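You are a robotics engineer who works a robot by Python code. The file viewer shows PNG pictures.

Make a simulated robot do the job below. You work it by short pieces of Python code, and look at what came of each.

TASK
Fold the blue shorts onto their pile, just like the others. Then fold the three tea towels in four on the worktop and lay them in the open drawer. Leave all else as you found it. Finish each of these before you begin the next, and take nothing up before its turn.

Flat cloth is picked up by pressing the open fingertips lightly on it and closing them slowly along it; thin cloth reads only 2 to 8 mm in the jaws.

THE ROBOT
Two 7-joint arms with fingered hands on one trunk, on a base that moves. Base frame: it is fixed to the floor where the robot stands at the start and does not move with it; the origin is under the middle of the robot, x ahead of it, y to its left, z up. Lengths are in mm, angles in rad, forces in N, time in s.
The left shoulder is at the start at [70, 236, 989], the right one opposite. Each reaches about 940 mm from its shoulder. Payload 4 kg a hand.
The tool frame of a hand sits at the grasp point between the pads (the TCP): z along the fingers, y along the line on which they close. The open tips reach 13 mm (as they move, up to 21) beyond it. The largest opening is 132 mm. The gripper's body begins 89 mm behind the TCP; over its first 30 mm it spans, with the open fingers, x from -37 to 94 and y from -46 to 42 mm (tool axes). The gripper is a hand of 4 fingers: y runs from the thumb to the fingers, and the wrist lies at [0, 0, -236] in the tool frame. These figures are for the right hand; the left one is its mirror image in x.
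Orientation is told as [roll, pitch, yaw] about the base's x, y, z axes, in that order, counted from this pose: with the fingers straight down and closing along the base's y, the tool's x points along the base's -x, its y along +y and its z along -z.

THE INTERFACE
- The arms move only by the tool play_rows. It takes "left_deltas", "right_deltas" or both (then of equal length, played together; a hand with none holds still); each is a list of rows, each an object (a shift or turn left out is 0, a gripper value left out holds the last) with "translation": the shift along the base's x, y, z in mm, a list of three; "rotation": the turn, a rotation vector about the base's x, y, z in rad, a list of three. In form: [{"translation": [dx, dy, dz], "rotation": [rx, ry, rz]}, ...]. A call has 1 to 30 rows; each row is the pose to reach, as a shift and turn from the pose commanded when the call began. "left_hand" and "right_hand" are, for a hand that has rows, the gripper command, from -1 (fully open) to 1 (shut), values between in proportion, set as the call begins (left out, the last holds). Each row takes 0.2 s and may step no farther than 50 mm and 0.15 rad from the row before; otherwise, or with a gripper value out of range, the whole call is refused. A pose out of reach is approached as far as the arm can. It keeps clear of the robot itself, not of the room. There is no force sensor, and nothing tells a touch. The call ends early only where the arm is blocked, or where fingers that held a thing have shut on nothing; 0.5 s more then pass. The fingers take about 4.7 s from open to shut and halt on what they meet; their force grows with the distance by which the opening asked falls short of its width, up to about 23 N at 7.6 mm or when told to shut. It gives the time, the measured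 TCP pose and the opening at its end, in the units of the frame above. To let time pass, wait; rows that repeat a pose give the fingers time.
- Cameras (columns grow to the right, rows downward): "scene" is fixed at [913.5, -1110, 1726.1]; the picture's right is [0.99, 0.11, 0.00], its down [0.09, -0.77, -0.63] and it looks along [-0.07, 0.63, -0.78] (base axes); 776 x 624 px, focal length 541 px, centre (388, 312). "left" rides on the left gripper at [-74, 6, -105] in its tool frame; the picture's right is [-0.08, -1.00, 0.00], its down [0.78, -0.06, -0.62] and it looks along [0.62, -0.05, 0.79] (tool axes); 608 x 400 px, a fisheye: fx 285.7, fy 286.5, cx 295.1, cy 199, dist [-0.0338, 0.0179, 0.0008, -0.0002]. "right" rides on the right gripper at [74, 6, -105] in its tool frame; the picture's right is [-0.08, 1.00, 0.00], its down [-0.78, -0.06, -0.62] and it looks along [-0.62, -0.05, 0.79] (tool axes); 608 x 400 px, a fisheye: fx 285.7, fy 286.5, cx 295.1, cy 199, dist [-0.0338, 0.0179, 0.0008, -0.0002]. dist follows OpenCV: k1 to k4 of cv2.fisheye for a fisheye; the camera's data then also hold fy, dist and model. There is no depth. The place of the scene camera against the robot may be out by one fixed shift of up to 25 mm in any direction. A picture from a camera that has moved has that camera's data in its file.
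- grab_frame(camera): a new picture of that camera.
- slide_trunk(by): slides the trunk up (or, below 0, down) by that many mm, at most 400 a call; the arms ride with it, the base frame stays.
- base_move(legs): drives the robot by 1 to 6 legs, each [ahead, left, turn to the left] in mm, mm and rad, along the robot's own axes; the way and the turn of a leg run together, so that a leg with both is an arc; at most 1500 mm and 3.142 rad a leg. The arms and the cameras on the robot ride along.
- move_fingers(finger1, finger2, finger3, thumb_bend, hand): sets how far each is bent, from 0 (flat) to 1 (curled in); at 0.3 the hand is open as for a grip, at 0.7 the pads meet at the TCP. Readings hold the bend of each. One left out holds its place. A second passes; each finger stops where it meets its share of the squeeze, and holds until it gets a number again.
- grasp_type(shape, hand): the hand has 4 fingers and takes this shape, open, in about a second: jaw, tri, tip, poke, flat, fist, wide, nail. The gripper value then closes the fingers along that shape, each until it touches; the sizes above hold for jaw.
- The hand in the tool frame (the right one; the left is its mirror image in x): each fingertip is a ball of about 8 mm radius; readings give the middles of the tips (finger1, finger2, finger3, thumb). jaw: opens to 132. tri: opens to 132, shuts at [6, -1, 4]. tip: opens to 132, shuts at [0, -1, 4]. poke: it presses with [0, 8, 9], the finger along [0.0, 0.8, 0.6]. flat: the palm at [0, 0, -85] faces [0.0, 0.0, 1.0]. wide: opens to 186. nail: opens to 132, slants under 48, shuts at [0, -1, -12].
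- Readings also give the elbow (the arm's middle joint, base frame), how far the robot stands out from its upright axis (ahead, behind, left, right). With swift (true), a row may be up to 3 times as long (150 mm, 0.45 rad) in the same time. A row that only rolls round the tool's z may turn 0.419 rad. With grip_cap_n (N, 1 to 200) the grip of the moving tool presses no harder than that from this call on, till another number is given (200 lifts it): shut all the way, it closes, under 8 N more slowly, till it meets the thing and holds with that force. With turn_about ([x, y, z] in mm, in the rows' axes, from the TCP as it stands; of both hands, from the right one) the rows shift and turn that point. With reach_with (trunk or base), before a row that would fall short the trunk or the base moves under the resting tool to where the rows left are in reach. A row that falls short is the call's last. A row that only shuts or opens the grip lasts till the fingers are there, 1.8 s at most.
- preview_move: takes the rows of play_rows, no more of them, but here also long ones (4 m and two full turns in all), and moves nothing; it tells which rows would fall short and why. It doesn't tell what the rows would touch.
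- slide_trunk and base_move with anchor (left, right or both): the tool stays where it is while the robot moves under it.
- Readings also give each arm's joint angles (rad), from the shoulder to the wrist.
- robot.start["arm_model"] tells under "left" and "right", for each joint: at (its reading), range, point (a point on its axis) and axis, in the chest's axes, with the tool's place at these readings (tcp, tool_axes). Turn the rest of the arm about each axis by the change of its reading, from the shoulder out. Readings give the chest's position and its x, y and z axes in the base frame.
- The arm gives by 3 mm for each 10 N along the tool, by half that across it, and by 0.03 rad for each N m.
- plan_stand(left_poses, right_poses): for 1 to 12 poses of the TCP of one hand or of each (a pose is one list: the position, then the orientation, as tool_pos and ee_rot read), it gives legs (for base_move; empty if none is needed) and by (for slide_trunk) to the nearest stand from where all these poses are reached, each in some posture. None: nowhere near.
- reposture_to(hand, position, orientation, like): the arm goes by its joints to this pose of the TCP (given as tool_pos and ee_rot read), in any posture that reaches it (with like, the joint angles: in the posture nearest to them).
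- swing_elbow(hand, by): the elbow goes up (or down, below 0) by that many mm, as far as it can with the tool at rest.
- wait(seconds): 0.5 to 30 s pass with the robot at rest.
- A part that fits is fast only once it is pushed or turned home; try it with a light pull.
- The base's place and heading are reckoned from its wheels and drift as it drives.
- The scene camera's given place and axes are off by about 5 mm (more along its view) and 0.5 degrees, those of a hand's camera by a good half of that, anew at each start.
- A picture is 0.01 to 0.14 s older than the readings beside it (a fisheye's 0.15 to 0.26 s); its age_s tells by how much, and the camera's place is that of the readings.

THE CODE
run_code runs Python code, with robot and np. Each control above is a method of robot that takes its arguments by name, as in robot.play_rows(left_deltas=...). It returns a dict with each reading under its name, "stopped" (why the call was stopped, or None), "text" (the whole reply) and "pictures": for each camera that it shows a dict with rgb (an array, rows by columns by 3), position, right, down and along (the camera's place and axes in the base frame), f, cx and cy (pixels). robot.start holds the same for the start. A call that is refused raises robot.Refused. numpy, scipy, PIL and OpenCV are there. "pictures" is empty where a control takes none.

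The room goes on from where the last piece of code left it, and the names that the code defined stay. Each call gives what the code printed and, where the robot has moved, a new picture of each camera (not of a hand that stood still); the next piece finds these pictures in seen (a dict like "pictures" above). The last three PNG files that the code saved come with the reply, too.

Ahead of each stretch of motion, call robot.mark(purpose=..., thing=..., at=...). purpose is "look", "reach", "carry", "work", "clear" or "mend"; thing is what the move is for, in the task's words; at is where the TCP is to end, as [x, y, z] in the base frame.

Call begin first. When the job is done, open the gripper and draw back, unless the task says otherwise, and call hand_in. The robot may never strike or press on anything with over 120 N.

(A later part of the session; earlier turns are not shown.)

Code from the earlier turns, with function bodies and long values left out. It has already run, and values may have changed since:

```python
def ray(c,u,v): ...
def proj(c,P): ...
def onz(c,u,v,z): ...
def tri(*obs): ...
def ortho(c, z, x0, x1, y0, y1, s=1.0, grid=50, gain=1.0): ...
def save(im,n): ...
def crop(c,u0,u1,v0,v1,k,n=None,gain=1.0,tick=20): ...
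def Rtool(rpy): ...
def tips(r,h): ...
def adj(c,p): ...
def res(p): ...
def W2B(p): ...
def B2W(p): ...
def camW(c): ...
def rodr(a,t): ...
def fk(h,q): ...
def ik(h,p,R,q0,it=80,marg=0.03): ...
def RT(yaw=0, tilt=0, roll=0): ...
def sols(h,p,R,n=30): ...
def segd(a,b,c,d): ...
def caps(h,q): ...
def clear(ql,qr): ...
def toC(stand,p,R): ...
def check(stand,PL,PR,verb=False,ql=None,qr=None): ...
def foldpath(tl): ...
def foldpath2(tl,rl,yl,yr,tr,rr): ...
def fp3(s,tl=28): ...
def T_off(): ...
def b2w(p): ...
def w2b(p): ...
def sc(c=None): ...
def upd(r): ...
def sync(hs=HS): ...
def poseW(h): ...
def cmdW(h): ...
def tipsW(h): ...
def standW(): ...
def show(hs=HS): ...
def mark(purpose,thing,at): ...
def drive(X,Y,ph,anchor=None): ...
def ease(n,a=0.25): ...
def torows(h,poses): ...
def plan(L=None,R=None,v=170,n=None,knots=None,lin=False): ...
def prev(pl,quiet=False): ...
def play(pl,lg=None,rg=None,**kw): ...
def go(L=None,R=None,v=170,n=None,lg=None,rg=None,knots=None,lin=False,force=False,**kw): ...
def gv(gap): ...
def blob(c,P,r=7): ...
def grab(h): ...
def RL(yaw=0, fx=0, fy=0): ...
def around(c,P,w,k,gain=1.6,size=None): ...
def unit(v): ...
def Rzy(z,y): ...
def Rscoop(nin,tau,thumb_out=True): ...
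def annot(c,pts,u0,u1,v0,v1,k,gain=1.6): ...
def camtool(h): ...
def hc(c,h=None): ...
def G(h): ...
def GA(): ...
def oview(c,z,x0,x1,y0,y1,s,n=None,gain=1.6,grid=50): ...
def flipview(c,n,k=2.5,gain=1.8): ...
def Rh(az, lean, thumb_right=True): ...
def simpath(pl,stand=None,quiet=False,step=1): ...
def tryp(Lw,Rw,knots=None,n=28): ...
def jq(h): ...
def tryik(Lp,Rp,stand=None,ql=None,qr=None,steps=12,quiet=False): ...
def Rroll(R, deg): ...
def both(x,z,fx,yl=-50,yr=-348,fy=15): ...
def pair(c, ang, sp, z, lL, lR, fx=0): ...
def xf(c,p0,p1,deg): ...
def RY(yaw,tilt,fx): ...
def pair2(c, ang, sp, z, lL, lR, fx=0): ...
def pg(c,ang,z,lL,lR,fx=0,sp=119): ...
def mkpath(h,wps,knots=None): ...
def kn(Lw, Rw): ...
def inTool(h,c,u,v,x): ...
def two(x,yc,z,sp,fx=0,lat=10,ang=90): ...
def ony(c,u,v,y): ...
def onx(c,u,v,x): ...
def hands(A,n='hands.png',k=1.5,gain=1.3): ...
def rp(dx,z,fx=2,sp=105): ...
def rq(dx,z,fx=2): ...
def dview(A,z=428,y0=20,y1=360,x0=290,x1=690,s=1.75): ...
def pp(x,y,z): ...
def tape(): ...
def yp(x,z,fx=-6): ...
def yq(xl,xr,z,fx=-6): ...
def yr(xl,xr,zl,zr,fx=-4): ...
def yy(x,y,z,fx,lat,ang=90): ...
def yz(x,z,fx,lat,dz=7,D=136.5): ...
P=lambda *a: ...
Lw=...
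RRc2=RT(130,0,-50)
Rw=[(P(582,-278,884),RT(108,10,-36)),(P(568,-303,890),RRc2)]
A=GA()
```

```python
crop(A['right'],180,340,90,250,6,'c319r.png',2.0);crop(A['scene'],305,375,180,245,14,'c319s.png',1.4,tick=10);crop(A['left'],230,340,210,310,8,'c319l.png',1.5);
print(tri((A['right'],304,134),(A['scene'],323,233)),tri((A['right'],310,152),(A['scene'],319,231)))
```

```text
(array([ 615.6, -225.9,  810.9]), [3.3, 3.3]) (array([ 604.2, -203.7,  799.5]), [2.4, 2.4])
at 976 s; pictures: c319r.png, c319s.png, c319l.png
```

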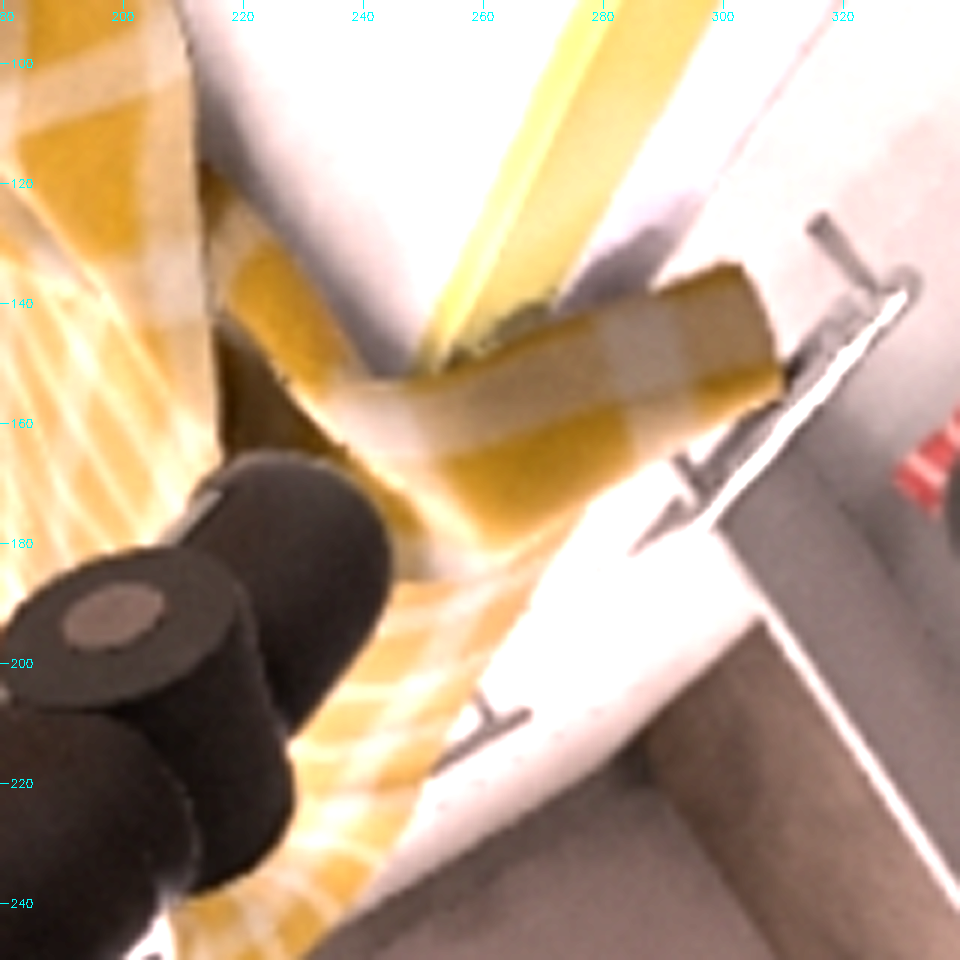

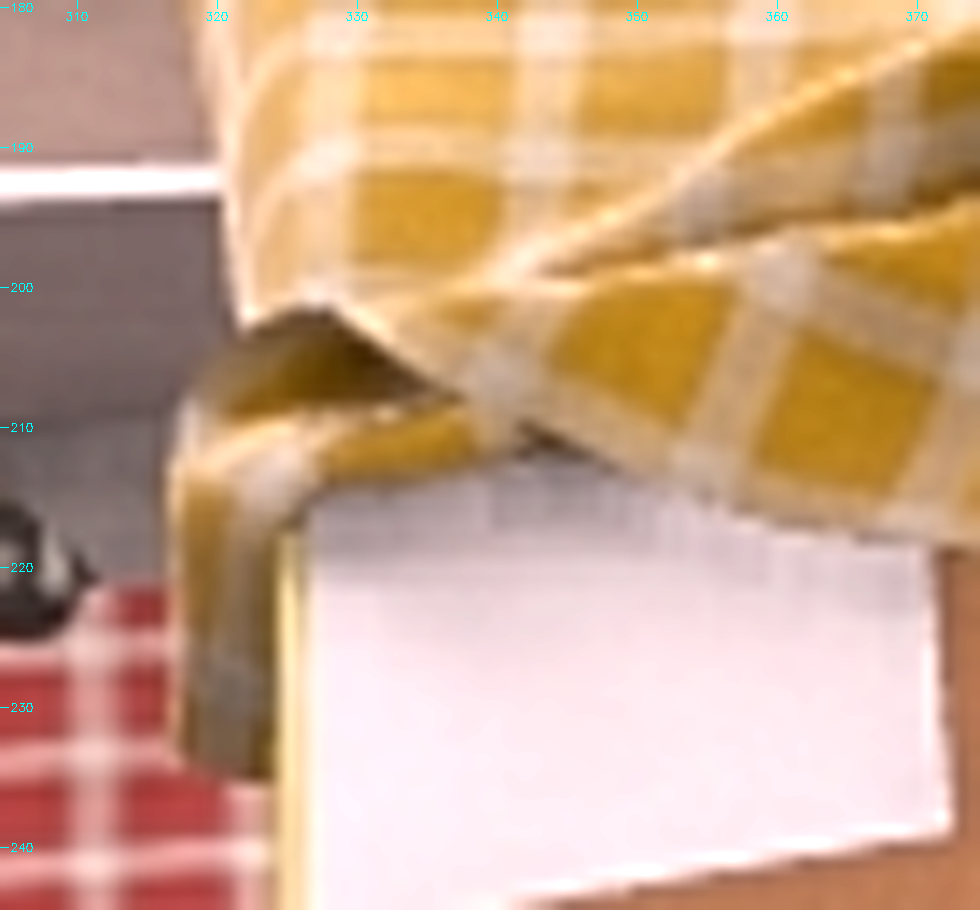

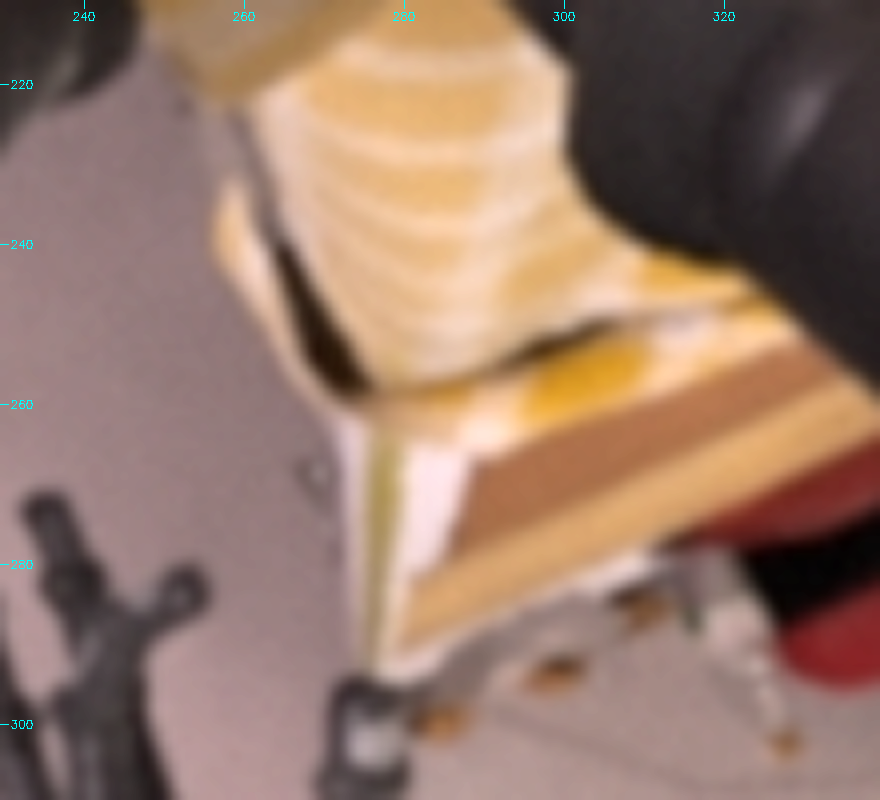

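```python
for u,v in((248,152),(241,152),(222,124),(214,116)): print((u,v),onz(A['right'],u,v,853).round(1))
print(tri((A['right'],240,157),(A['scene'],324,214)),tri((A['right'],218,128),(A['scene'],339,210)),tri((A['right'],215,141),(A['scene'],333,209)))
for u,v in((327,215),(341,211)): print((u,v),onz(A['scene'],u,v,853).round(1))
print('hang corner L',ony(A['scene'],317,171,212).round(0),' R',onx(A['scene'],308,250,575).round(0))
```

```text
(248, 152) [ 629.9 -206.   853. ]
(241, 152) [ 637.4 -193.1  853. ]
(222, 124) [ 674.  -189.4  853. ]
(214, 116) [ 689.8 -182.5  853. ]
(array([ 623.1, -218.8,  868.5]), [1.3, 1.3]) (array([ 659.9, -208.3,  868.5]), [2.4, 2.4]) (array([ 646.1, -215.8,  879.4]), [1.9, 1.9])
(327, 215) [ 628.1 -203.2  853. ]
(341, 211) [ 662.7 -190.7  853. ]
hang corner L [581. 212. 682.]  R [ 575. -254.  787.]
at 976 s; pictures: none, as the robot has not moved
```

```python
Rd=RT(130,0,4)
Rw=[(P(585,-262,915),RT(130,0,-22)),(P(606,-220,905),Rd),(P(610,-213,872),Rd)]
if tryp(None,Rw,None,14):
    mark('mend','yellow tea towel',Rw[-1][0])
    r=go(None,Rw,v=90)
    show();A=GA();crop(A['right'],160,400,60,260,4,'c320r.png',1.8);crop(A['scene'],295,385,170,250,11,'c320s.png',1.4,tick=10);print(tipsW('right').round(0))
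```

```text
n 14 every row is in reach
left W [599.2 188.2 882. ] cmd [598. 190. 882.] z [ 0.41 -0.5  -0.76] y [-0.88 -0.   -0.47] gap 0.0 q [ 1.37  1.36 -2.03  2.14 -0.32 -0.16 -1.2 ]
right W [ 611.  -214.   871.4] cmd [ 610. -213.  872.] z [-0.05 -0.04 -1.  ] y [-0.77 -0.64  0.07] gap 44.3 q [ 1.62  0.53 -2.02  1.79 -1.2  -0.02 -1.04]
stand [ 134.5  -38.1   -0.6 1302.7] t 981.8
[[ 549. -296.  888.]
 [ 587. -234.  869.]
 [ 520. -260.  890.]
 [ 635. -194.  865.]]
at 982 s; pictures: scene, right, c320r.png, c320s.png
```

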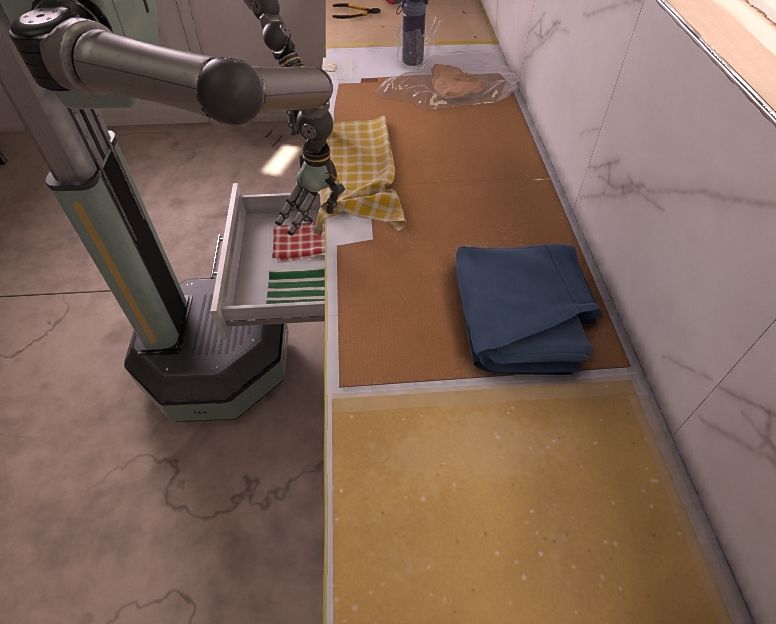

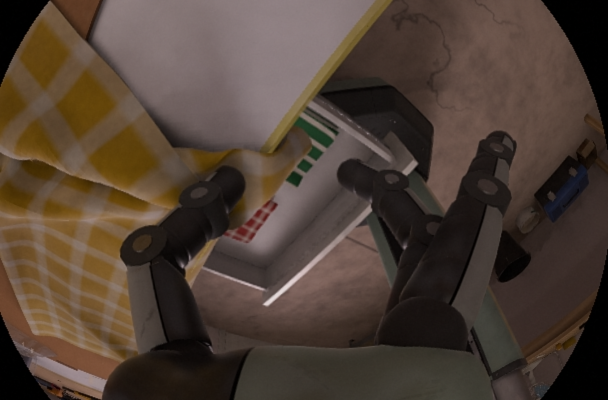

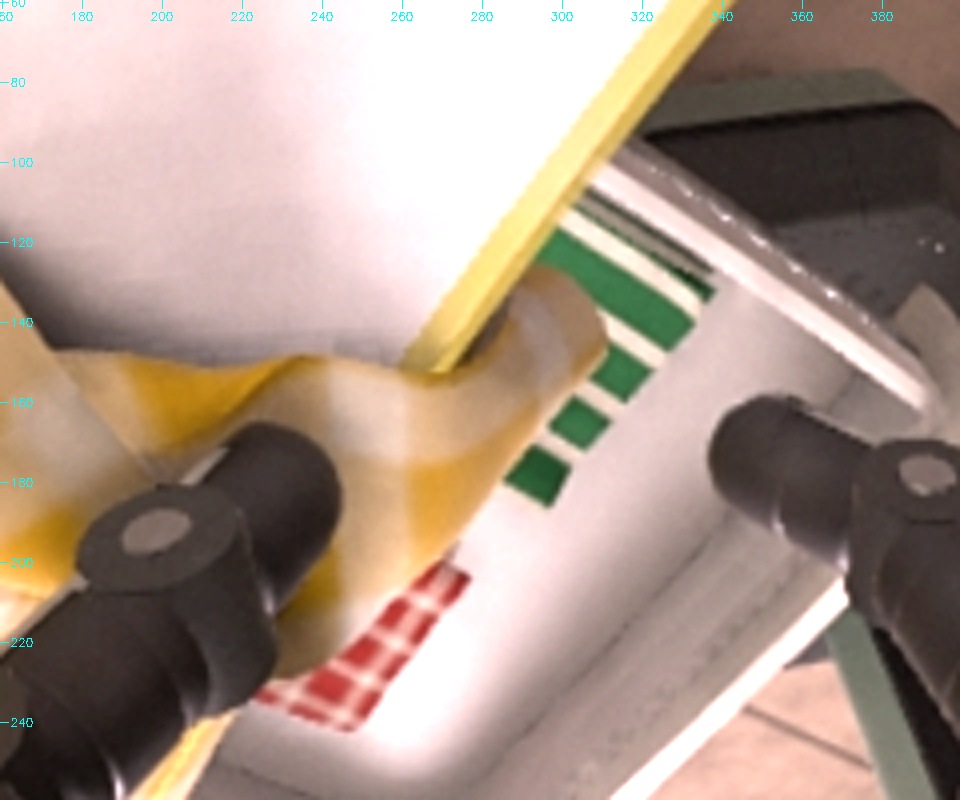

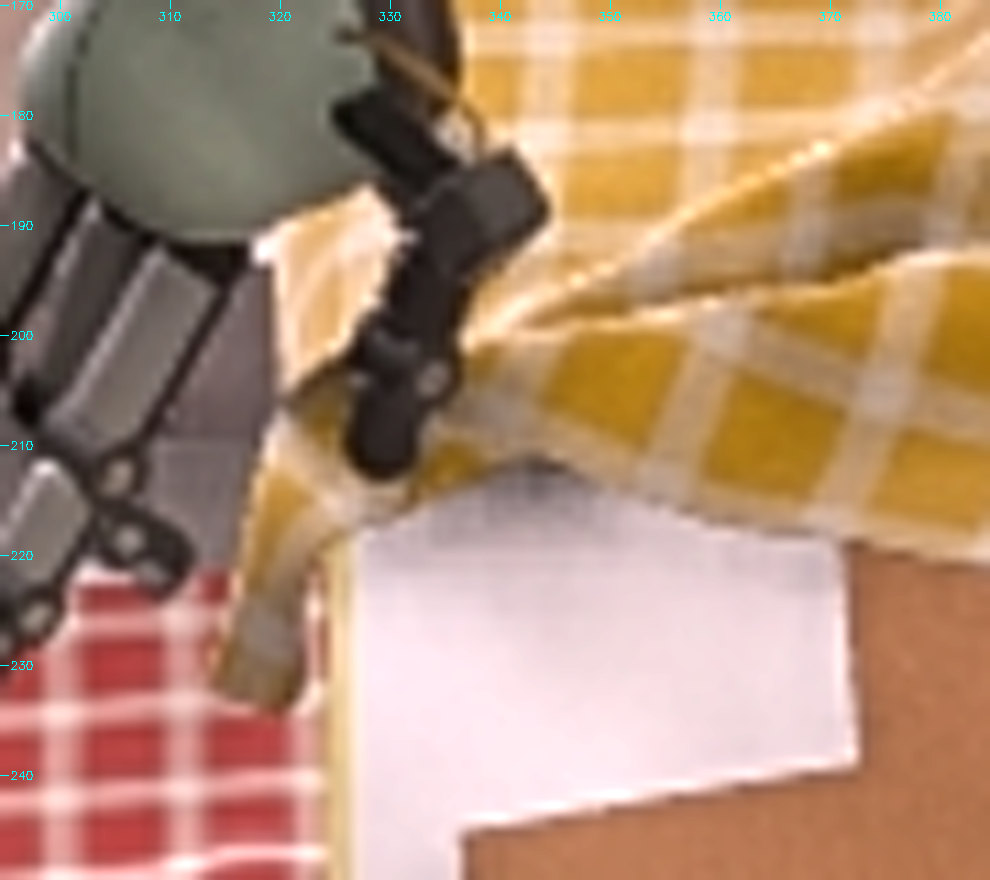

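```python
Rw=[(P(611,-214,869.5),Rd),(P(624,-228,869.5),Rd),(P(638,-244,869.5),Rd)]
mark('mend','yellow tea towel',Rw[-1][0])
r=go(None,Rw,n=7,knots=[0.15,0.55,1])
show();A=GA();crop(A['right'],160,400,60,260,4,'c321r.png',1.8);crop(A['scene'],295,385,170,250,11,'c321s.png',1.4,tick=10);print(tipsW('right').round(0))
```

```text
left W [599.1 187.8 882.1] cmd [598. 190. 882.] z [ 0.41 -0.5  -0.76] y [-0.88 -0.01 -0.47] gap 0.0 q [ 1.37  1.36 -2.03  2.14 -0.32 -0.16 -1.2 ]
right W [ 639.1 -244.1  870.4] cmd [ 638.  -244.   869.5] z [-0.05 -0.04 -1.  ] y [-0.77 -0.64  0.06] gap 45.1 q [ 1.62  0.57 -2.04  1.7  -1.19  0.02 -1.17]
stand [ 134.5  -38.1   -0.6 1302.7] t 983.9
[[ 577. -326.  886.]
 [ 615. -264.  867.]
 [ 548. -290.  888.]
 [ 663. -224.  865.]]
at 984 s; pictures: scene, right, c321r.png, c321s.png
```

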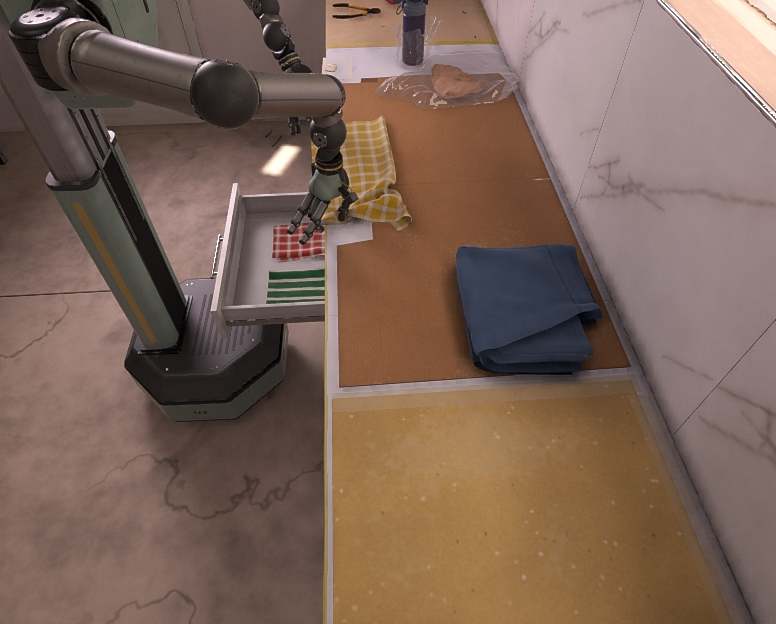

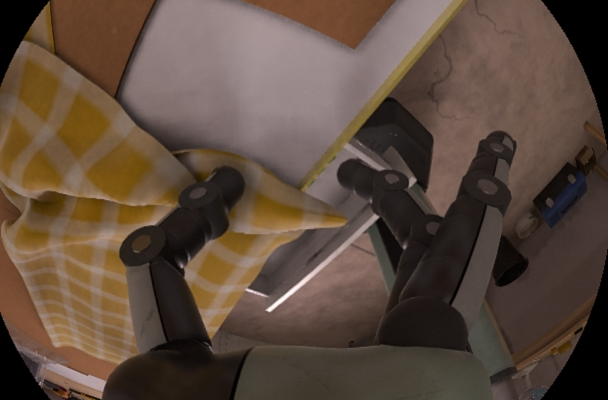

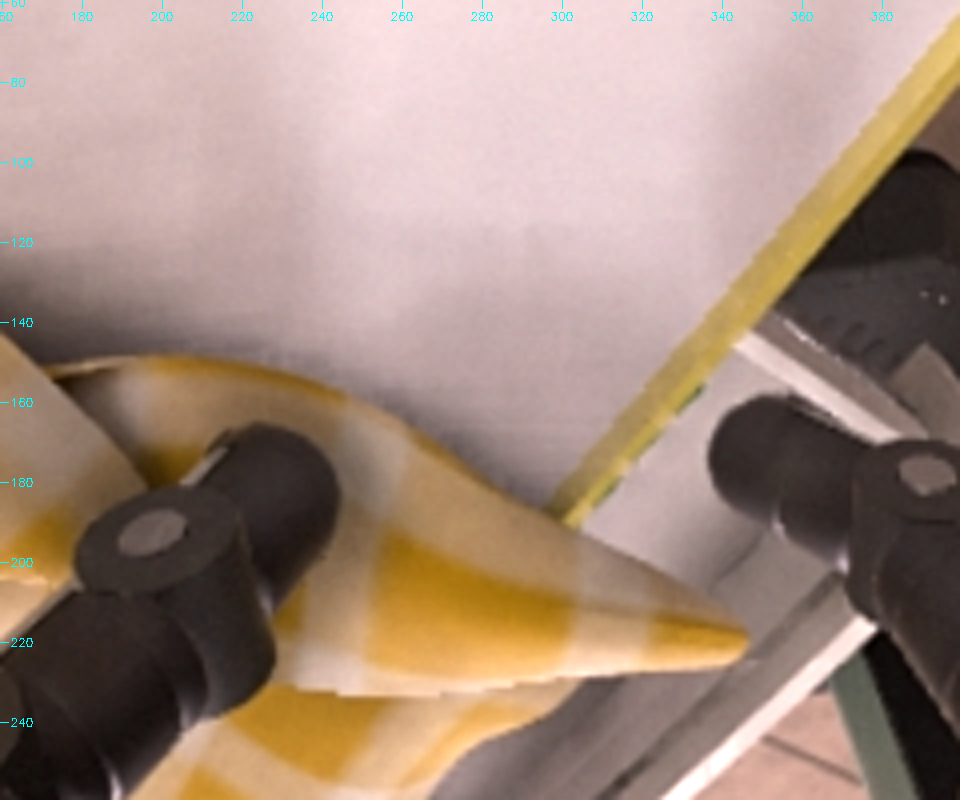

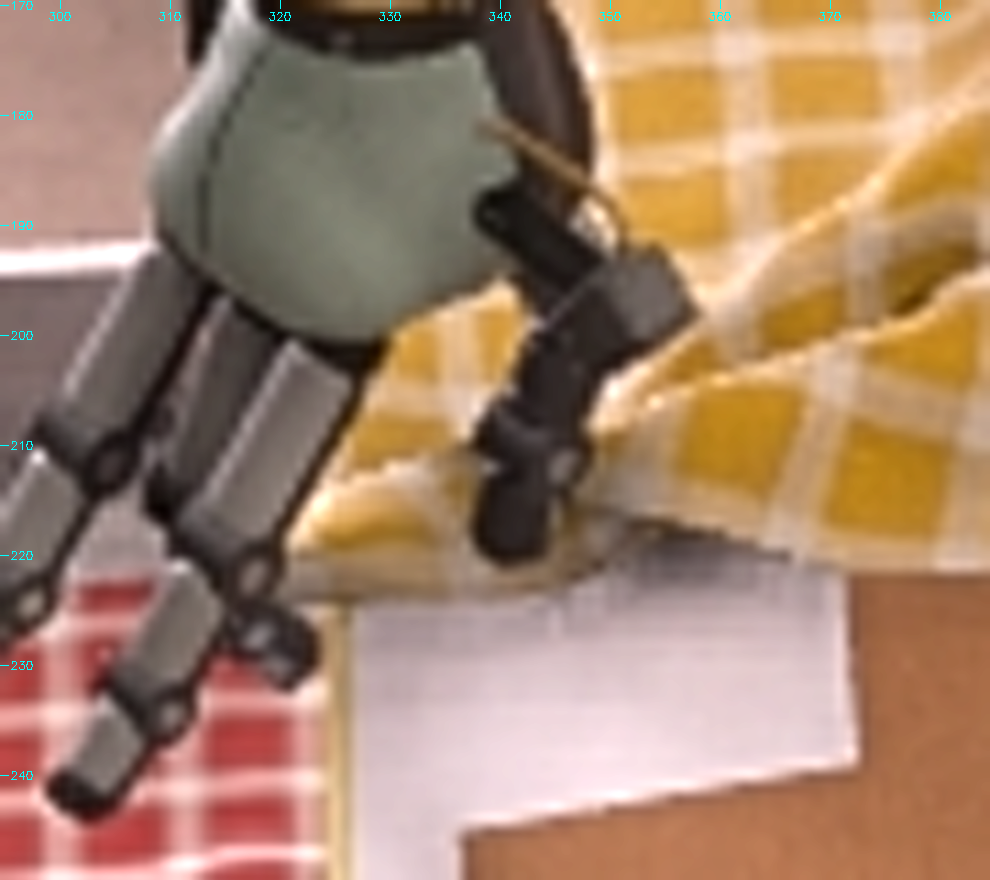

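```python
Rw=[(P(634,-249,892),RT(130,0,0)),(P(603,-262,900),RT(130,0,-26)),(P(578,-256,882),RRc2)]
if tryp(None,Rw,None,12):
    mark('reach','yellow tea towel',Rw[-1][0])
    r=go(None,Rw,v=110)
    A0=A;show();A=GA();crop(A['right'],160,400,60,260,4,'c322r.png',1.8);crop(A['scene'],295,385,170,250,11,'c322s.png',1.4,tick=10);print(tipsW('right').round(0))
```

```text
n 12 every row is in reach
left W [599.3 187.4 882.4] cmd [598. 190. 882.] z [ 0.41 -0.5  -0.76] y [-0.88 -0.   -0.47] gap 0.0 q [ 1.37  1.36 -2.03  2.14 -0.32 -0.16 -1.2 ]
right W [ 579.3 -257.1  881.6] cmd [ 578. -256.  882.] z [ 0.59  0.49 -0.64] y [-0.49 -0.41 -0.76] gap 45.1 q [ 1.23  1.36 -2.14  2.22  0.12 -0.3  -2.05]
stand [ 134.5  -38.1   -0.6 1302.7] t 988.7
[[ 539. -321.  811.]
 [ 567. -268.  855.]
 [ 508. -287.  812.]
 [ 597. -242.  904.]]
at 989 s; pictures: scene, right, c322r.png, c322s.png
```

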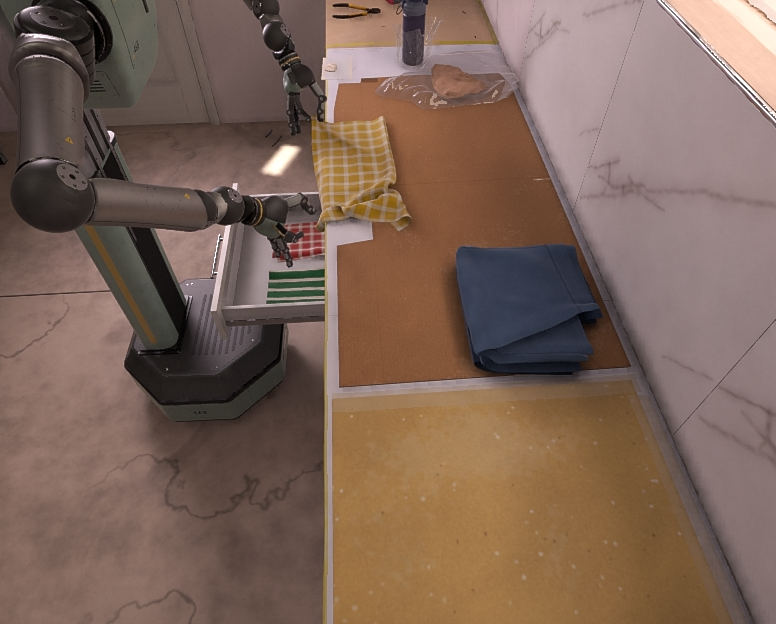

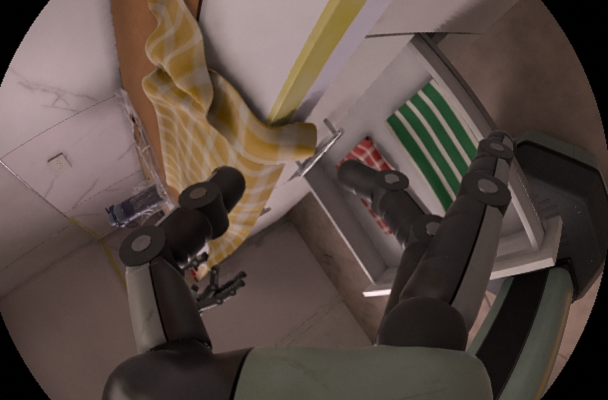

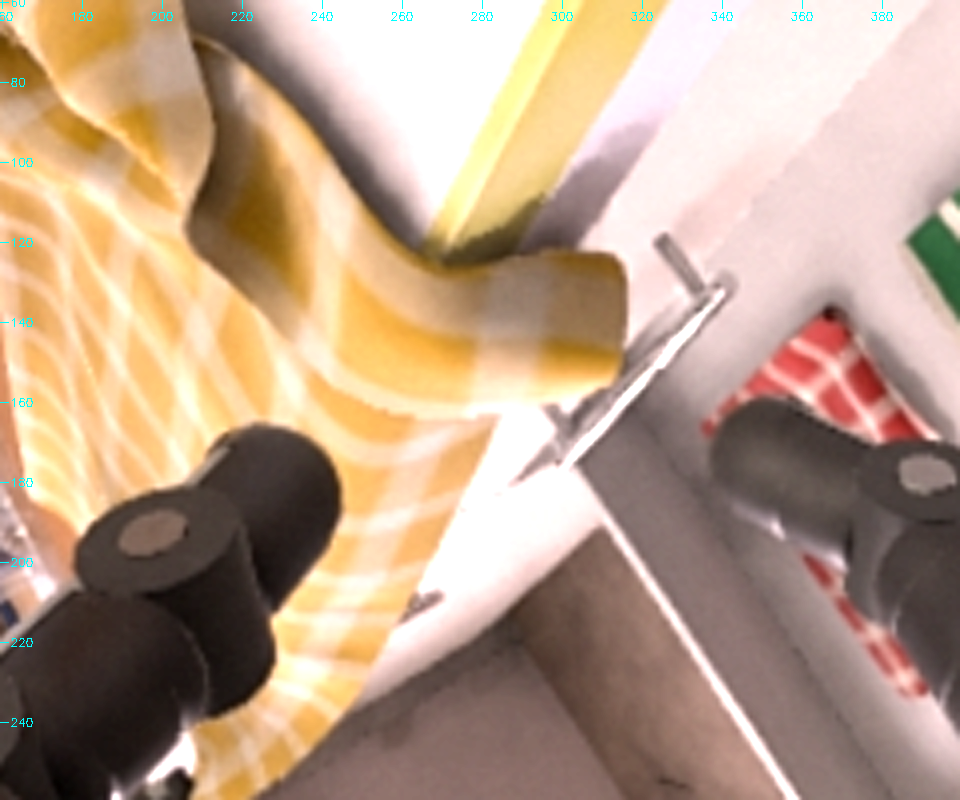

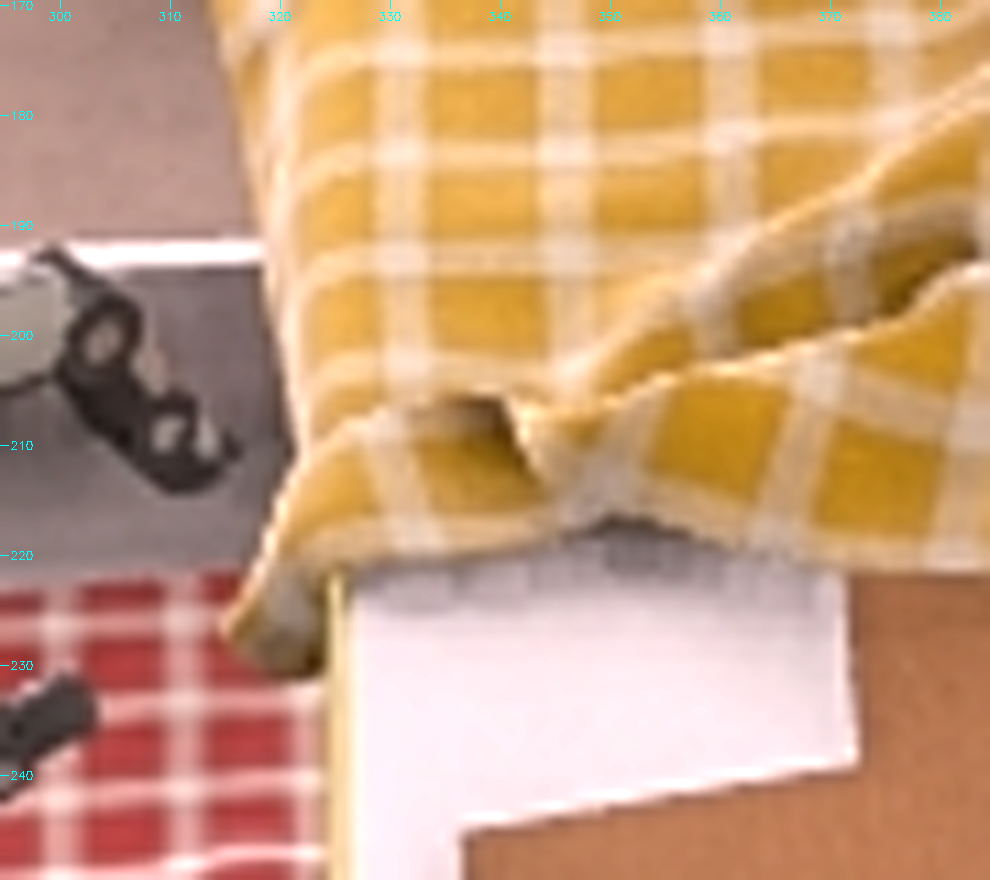

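```python
R_,S_=A['right'],A['scene']
print('corner',tri((R_,314,124),(S_,323,231)))
print('crest end',tri((R_,314,153),(S_,315,227)))
print('stripe9 x 13',tri((R_,288,137),(S_,321,222)))
print('crest stripe9',tri((R_,287,163),(S_,319,217)))
print('edge at table',onz(R_,269,125,853).round(1),onz(S_,325,221.5,853).round(1))
crop(A['left'],225,325,205,305,9,'c323l.png',1.4);
oview(R_,850,570,720,-270,-120,6,'o323.png',1.8,grid=10);
```

```text
corner (array([ 615.3, -224.7,  820.9]), [0.2, 0.2])
crest end (array([ 596.8, -223.1,  834.1]), [0.3, 0.3])
stripe9 x 13 (array([ 613.6, -222.8,  846.4]), [1.7, 1.7])
crest stripe9 (array([ 606.8, -190.4,  836.9]), [0.0, 0.0])
edge at table [ 626.7 -225.1  853. ] [ 623.2 -226.8  853. ]
at 989 s; pictures: c323l.png, o323.png
```

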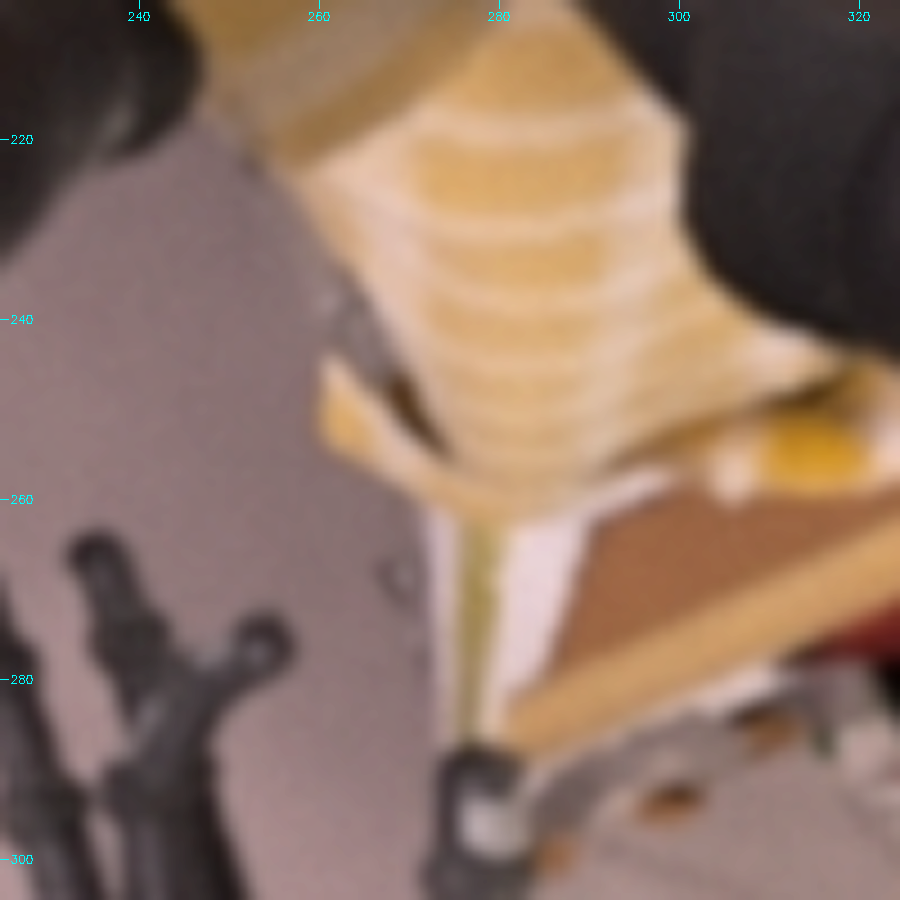

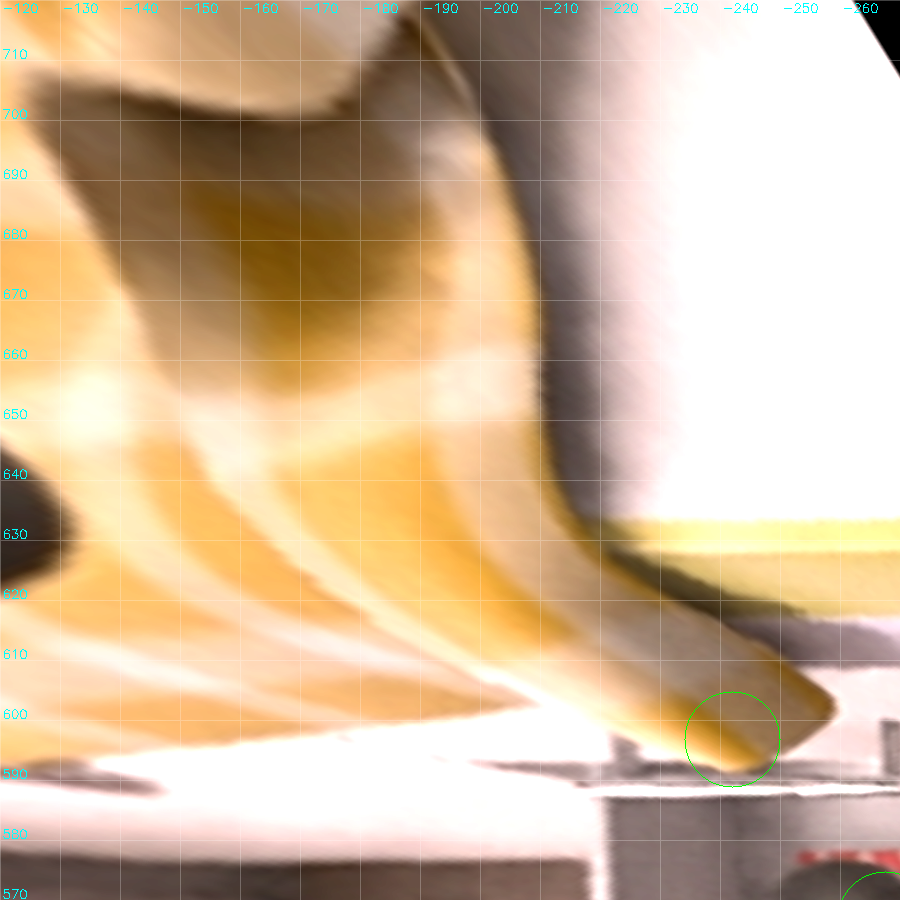

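```python
Rp=RT(172,-42,0);print(Rp[:,2].round(2),Rp[:,1].round(2))
Rw=[(P(572,-235,888),RT(152,-24,-24)),(P(584,-215,872),Rp),(P(604.5,-216,848),Rp)]
Rh=[(P(640,-250,1210),RL(160,25,20)),(P(560,-250,1185),RL(160,15,20)),(P(568,-250,1035),RL(160,10,20)),(P(880,-250,1000),RL(160,22,15)),(P(690,-250,885),RL(165,15,5))]
L0=cmdW('left')
q=tryik([L0]*8,Rw+Rh)
print(tryp(None,Rw,None,12))
```

```text
[ 0.66 -0.09 -0.74] [-0.14 -0.99  0.  ]
[np.float64(0.0), np.float64(0.1)] clr 341 [ 1.37  1.34 -2.03  2.12 -0.32 -0.16 -1.19] [ 1.42  1.05 -2.05  2.35 -0.63 -0.89 -1.7 ]
[np.float64(0.0), np.float64(0.1)] clr 329 [ 1.37  1.34 -2.03  2.12 -0.32 -0.16 -1.19] [ 1.54  0.32 -2.32  2.22 -1.44 -1.11 -0.88]
[np.float64(0.0), np.float64(0.0)] clr 325 [ 1.37  1.34 -2.03  2.12 -0.32 -0.16 -1.19] [ 1.53  0.38 -2.35  2.13 -1.15 -1.13 -1.21]
[np.float64(0.0), np.float64(0.3)] clr 341 [ 1.37  1.34 -2.03  2.12 -0.32 -0.16 -1.19] [ 2.47  1.07 -2.04  2.22 -1.09  0.25 -1.49]
[np.float64(0.0), np.float64(0.0)] clr 341 [ 1.37  1.34 -2.03  2.12 -0.32 -0.16 -1.19] [ 2.51  1.16 -2.03  2.36 -1.16  0.41 -1.44]
[np.float64(0.0), np.float64(0.0)] clr 341 [ 1.37  1.34 -2.03  2.12 -0.32 -0.16 -1.19] [ 2.18  1.12 -2.23  2.31 -0.94  0.11 -1.61]
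[np.float64(0.0), np.float64(0.0)] clr 341 [ 1.37  1.34 -2.03  2.12 -0.32 -0.16 -1.19] [ 1.84  0.51 -2.21  1.23 -0.68  0.28 -1.87]
[np.float64(0.0), np.float64(0.0)] clr 341 [ 1.37  1.34 -2.03  2.12 -0.32 -0.16 -1.19] [ 1.81  0.65 -2.32  1.83 -0.75 -0.16 -1.77]
n 12 every row is in reach
True
at 989 s; pictures: scene
```

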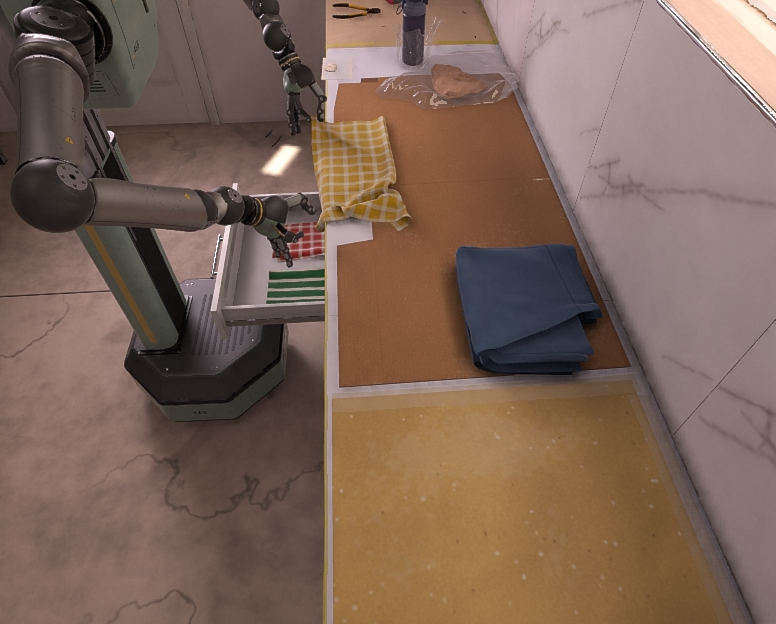

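```python
Rp=RT(170,-38,-8)
Rw=[(P(575,-238,888),RT(150,-20,-28)),(P(586,-219,872),Rp),(P(598,-217,856),Rp)]
if tryp(None,Rw,None,10):
    mark('reach','yellow tea towel',Rw[-1][0])
    r=go(None,Rw,v=100,rg=gv(34))
    A1=A;show();A=GA();crop(A['right'],190,400,90,270,5,'c324r.png',1.6);print(tipsW('right').round(0))
    im=oview(A['right'],843,570,680,-275,-155,7,'o324.png',1.6,grid=10);
```

```text
n 10 every row is in reach
left W [599.1 187.9 881.9] cmd [598. 190. 882.] z [ 0.41 -0.5  -0.76] y [-0.88 -0.   -0.47] gap 0.0 q [ 1.37  1.36 -2.03  2.14 -0.32 -0.16 -1.2 ]
right W [ 600.1 -218.3  855.6] cmd [ 598. -217.  856.] z [ 0.62  0.   -0.78] y [-0.17 -0.98 -0.14] gap 33.5 q [ 1.4   0.76 -2.13  2.22 -0.75 -1.14 -1.81]
stand [ 134.5  -38.1   -0.6 1302.3] t 993.4
[[ 591. -324.  865.]
 [ 599. -243.  848.]
 [ 558. -313.  837.]
 [ 608. -192.  856.]]
at 993 s; pictures: scene, right, c324r.png, o324.png
```

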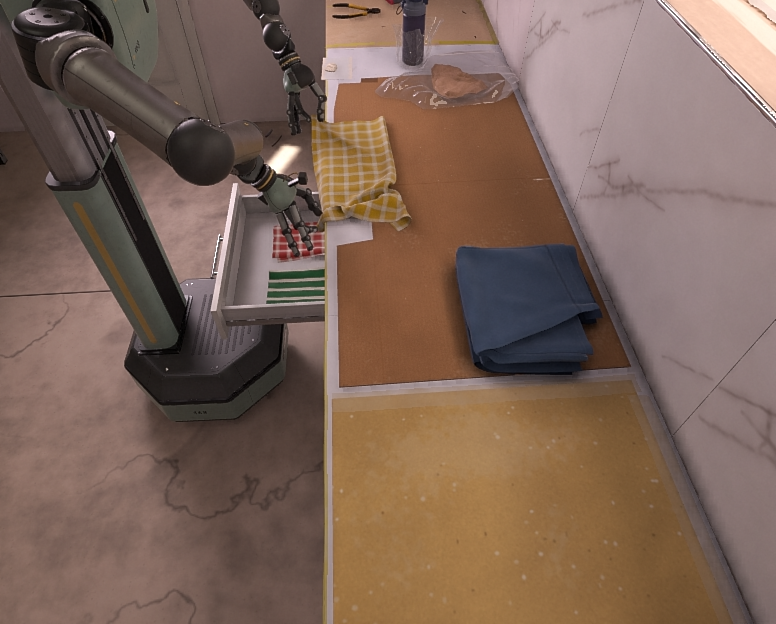

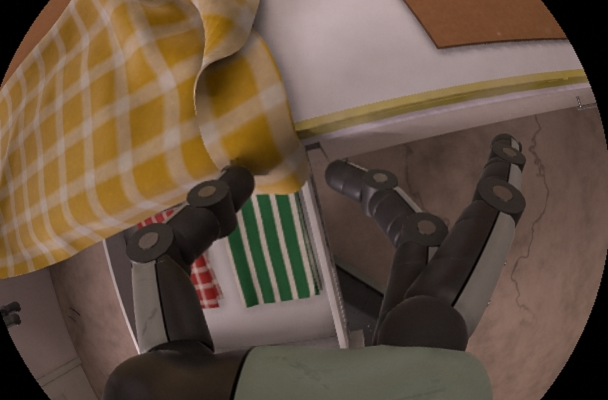

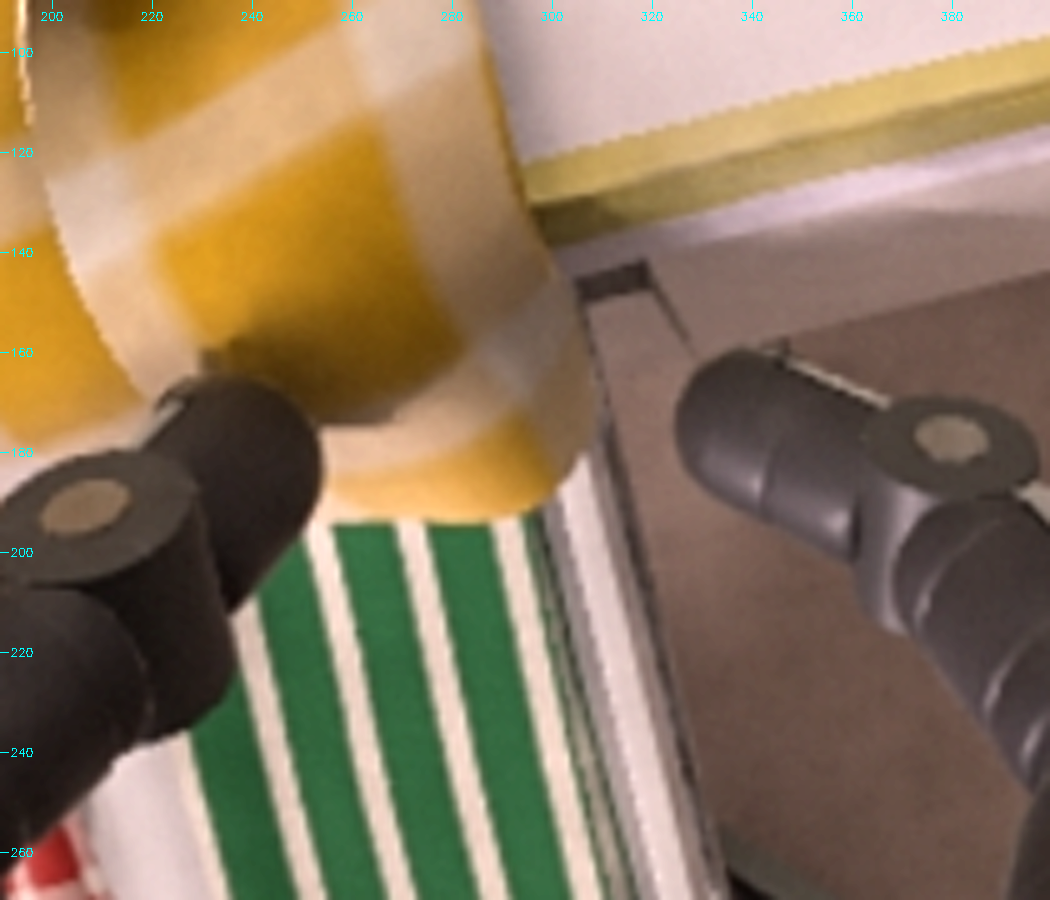

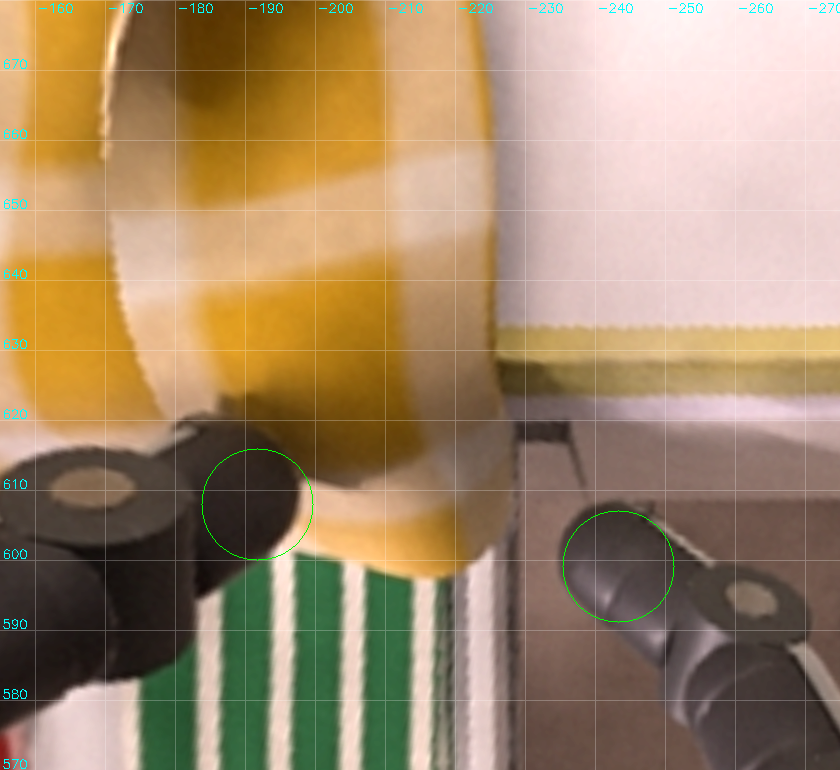

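```python
Rp=RT(176,-36,-8)
mark('reach','yellow tea towel',P(606,-215,845))
r=go(None,[(P(606,-215,845),Rp)],n=4)
r=play({'right':[(P(606,-215,845),Rp)]*8},rg=1)
show();A=GA();crop(A['right'],190,400,90,270,5,'c325r.png',1.6);crop(A['scene'],295,385,170,250,11,'c325s.png',1.4,tick=10);print(tipsW('right').round(0))
```

```text
left W [599.1 187.7 882. ] cmd [598. 190. 882.] z [ 0.41 -0.5  -0.76] y [-0.88 -0.   -0.47] gap 0.0 q [ 1.37  1.36 -2.03  2.14 -0.32 -0.16 -1.2 ]
right W [ 606.4 -216.8  844.4] cmd [ 606. -215.  845.] z [ 0.6   0.07 -0.8 ] y [-0.08 -0.99 -0.14] gap 0.0 q [ 1.41  0.82 -2.2   2.19 -0.46 -1.03 -2.16]
stand [ 134.5  -38.1   -0.6 1303.2] t 998.6
[[ 619. -303.  846.]
 [ 609. -226.  838.]
 [ 585. -291.  817.]
 [ 610. -210.  842.]]
at 999 s; pictures: scene, right, c325r.png, c325s.png
```

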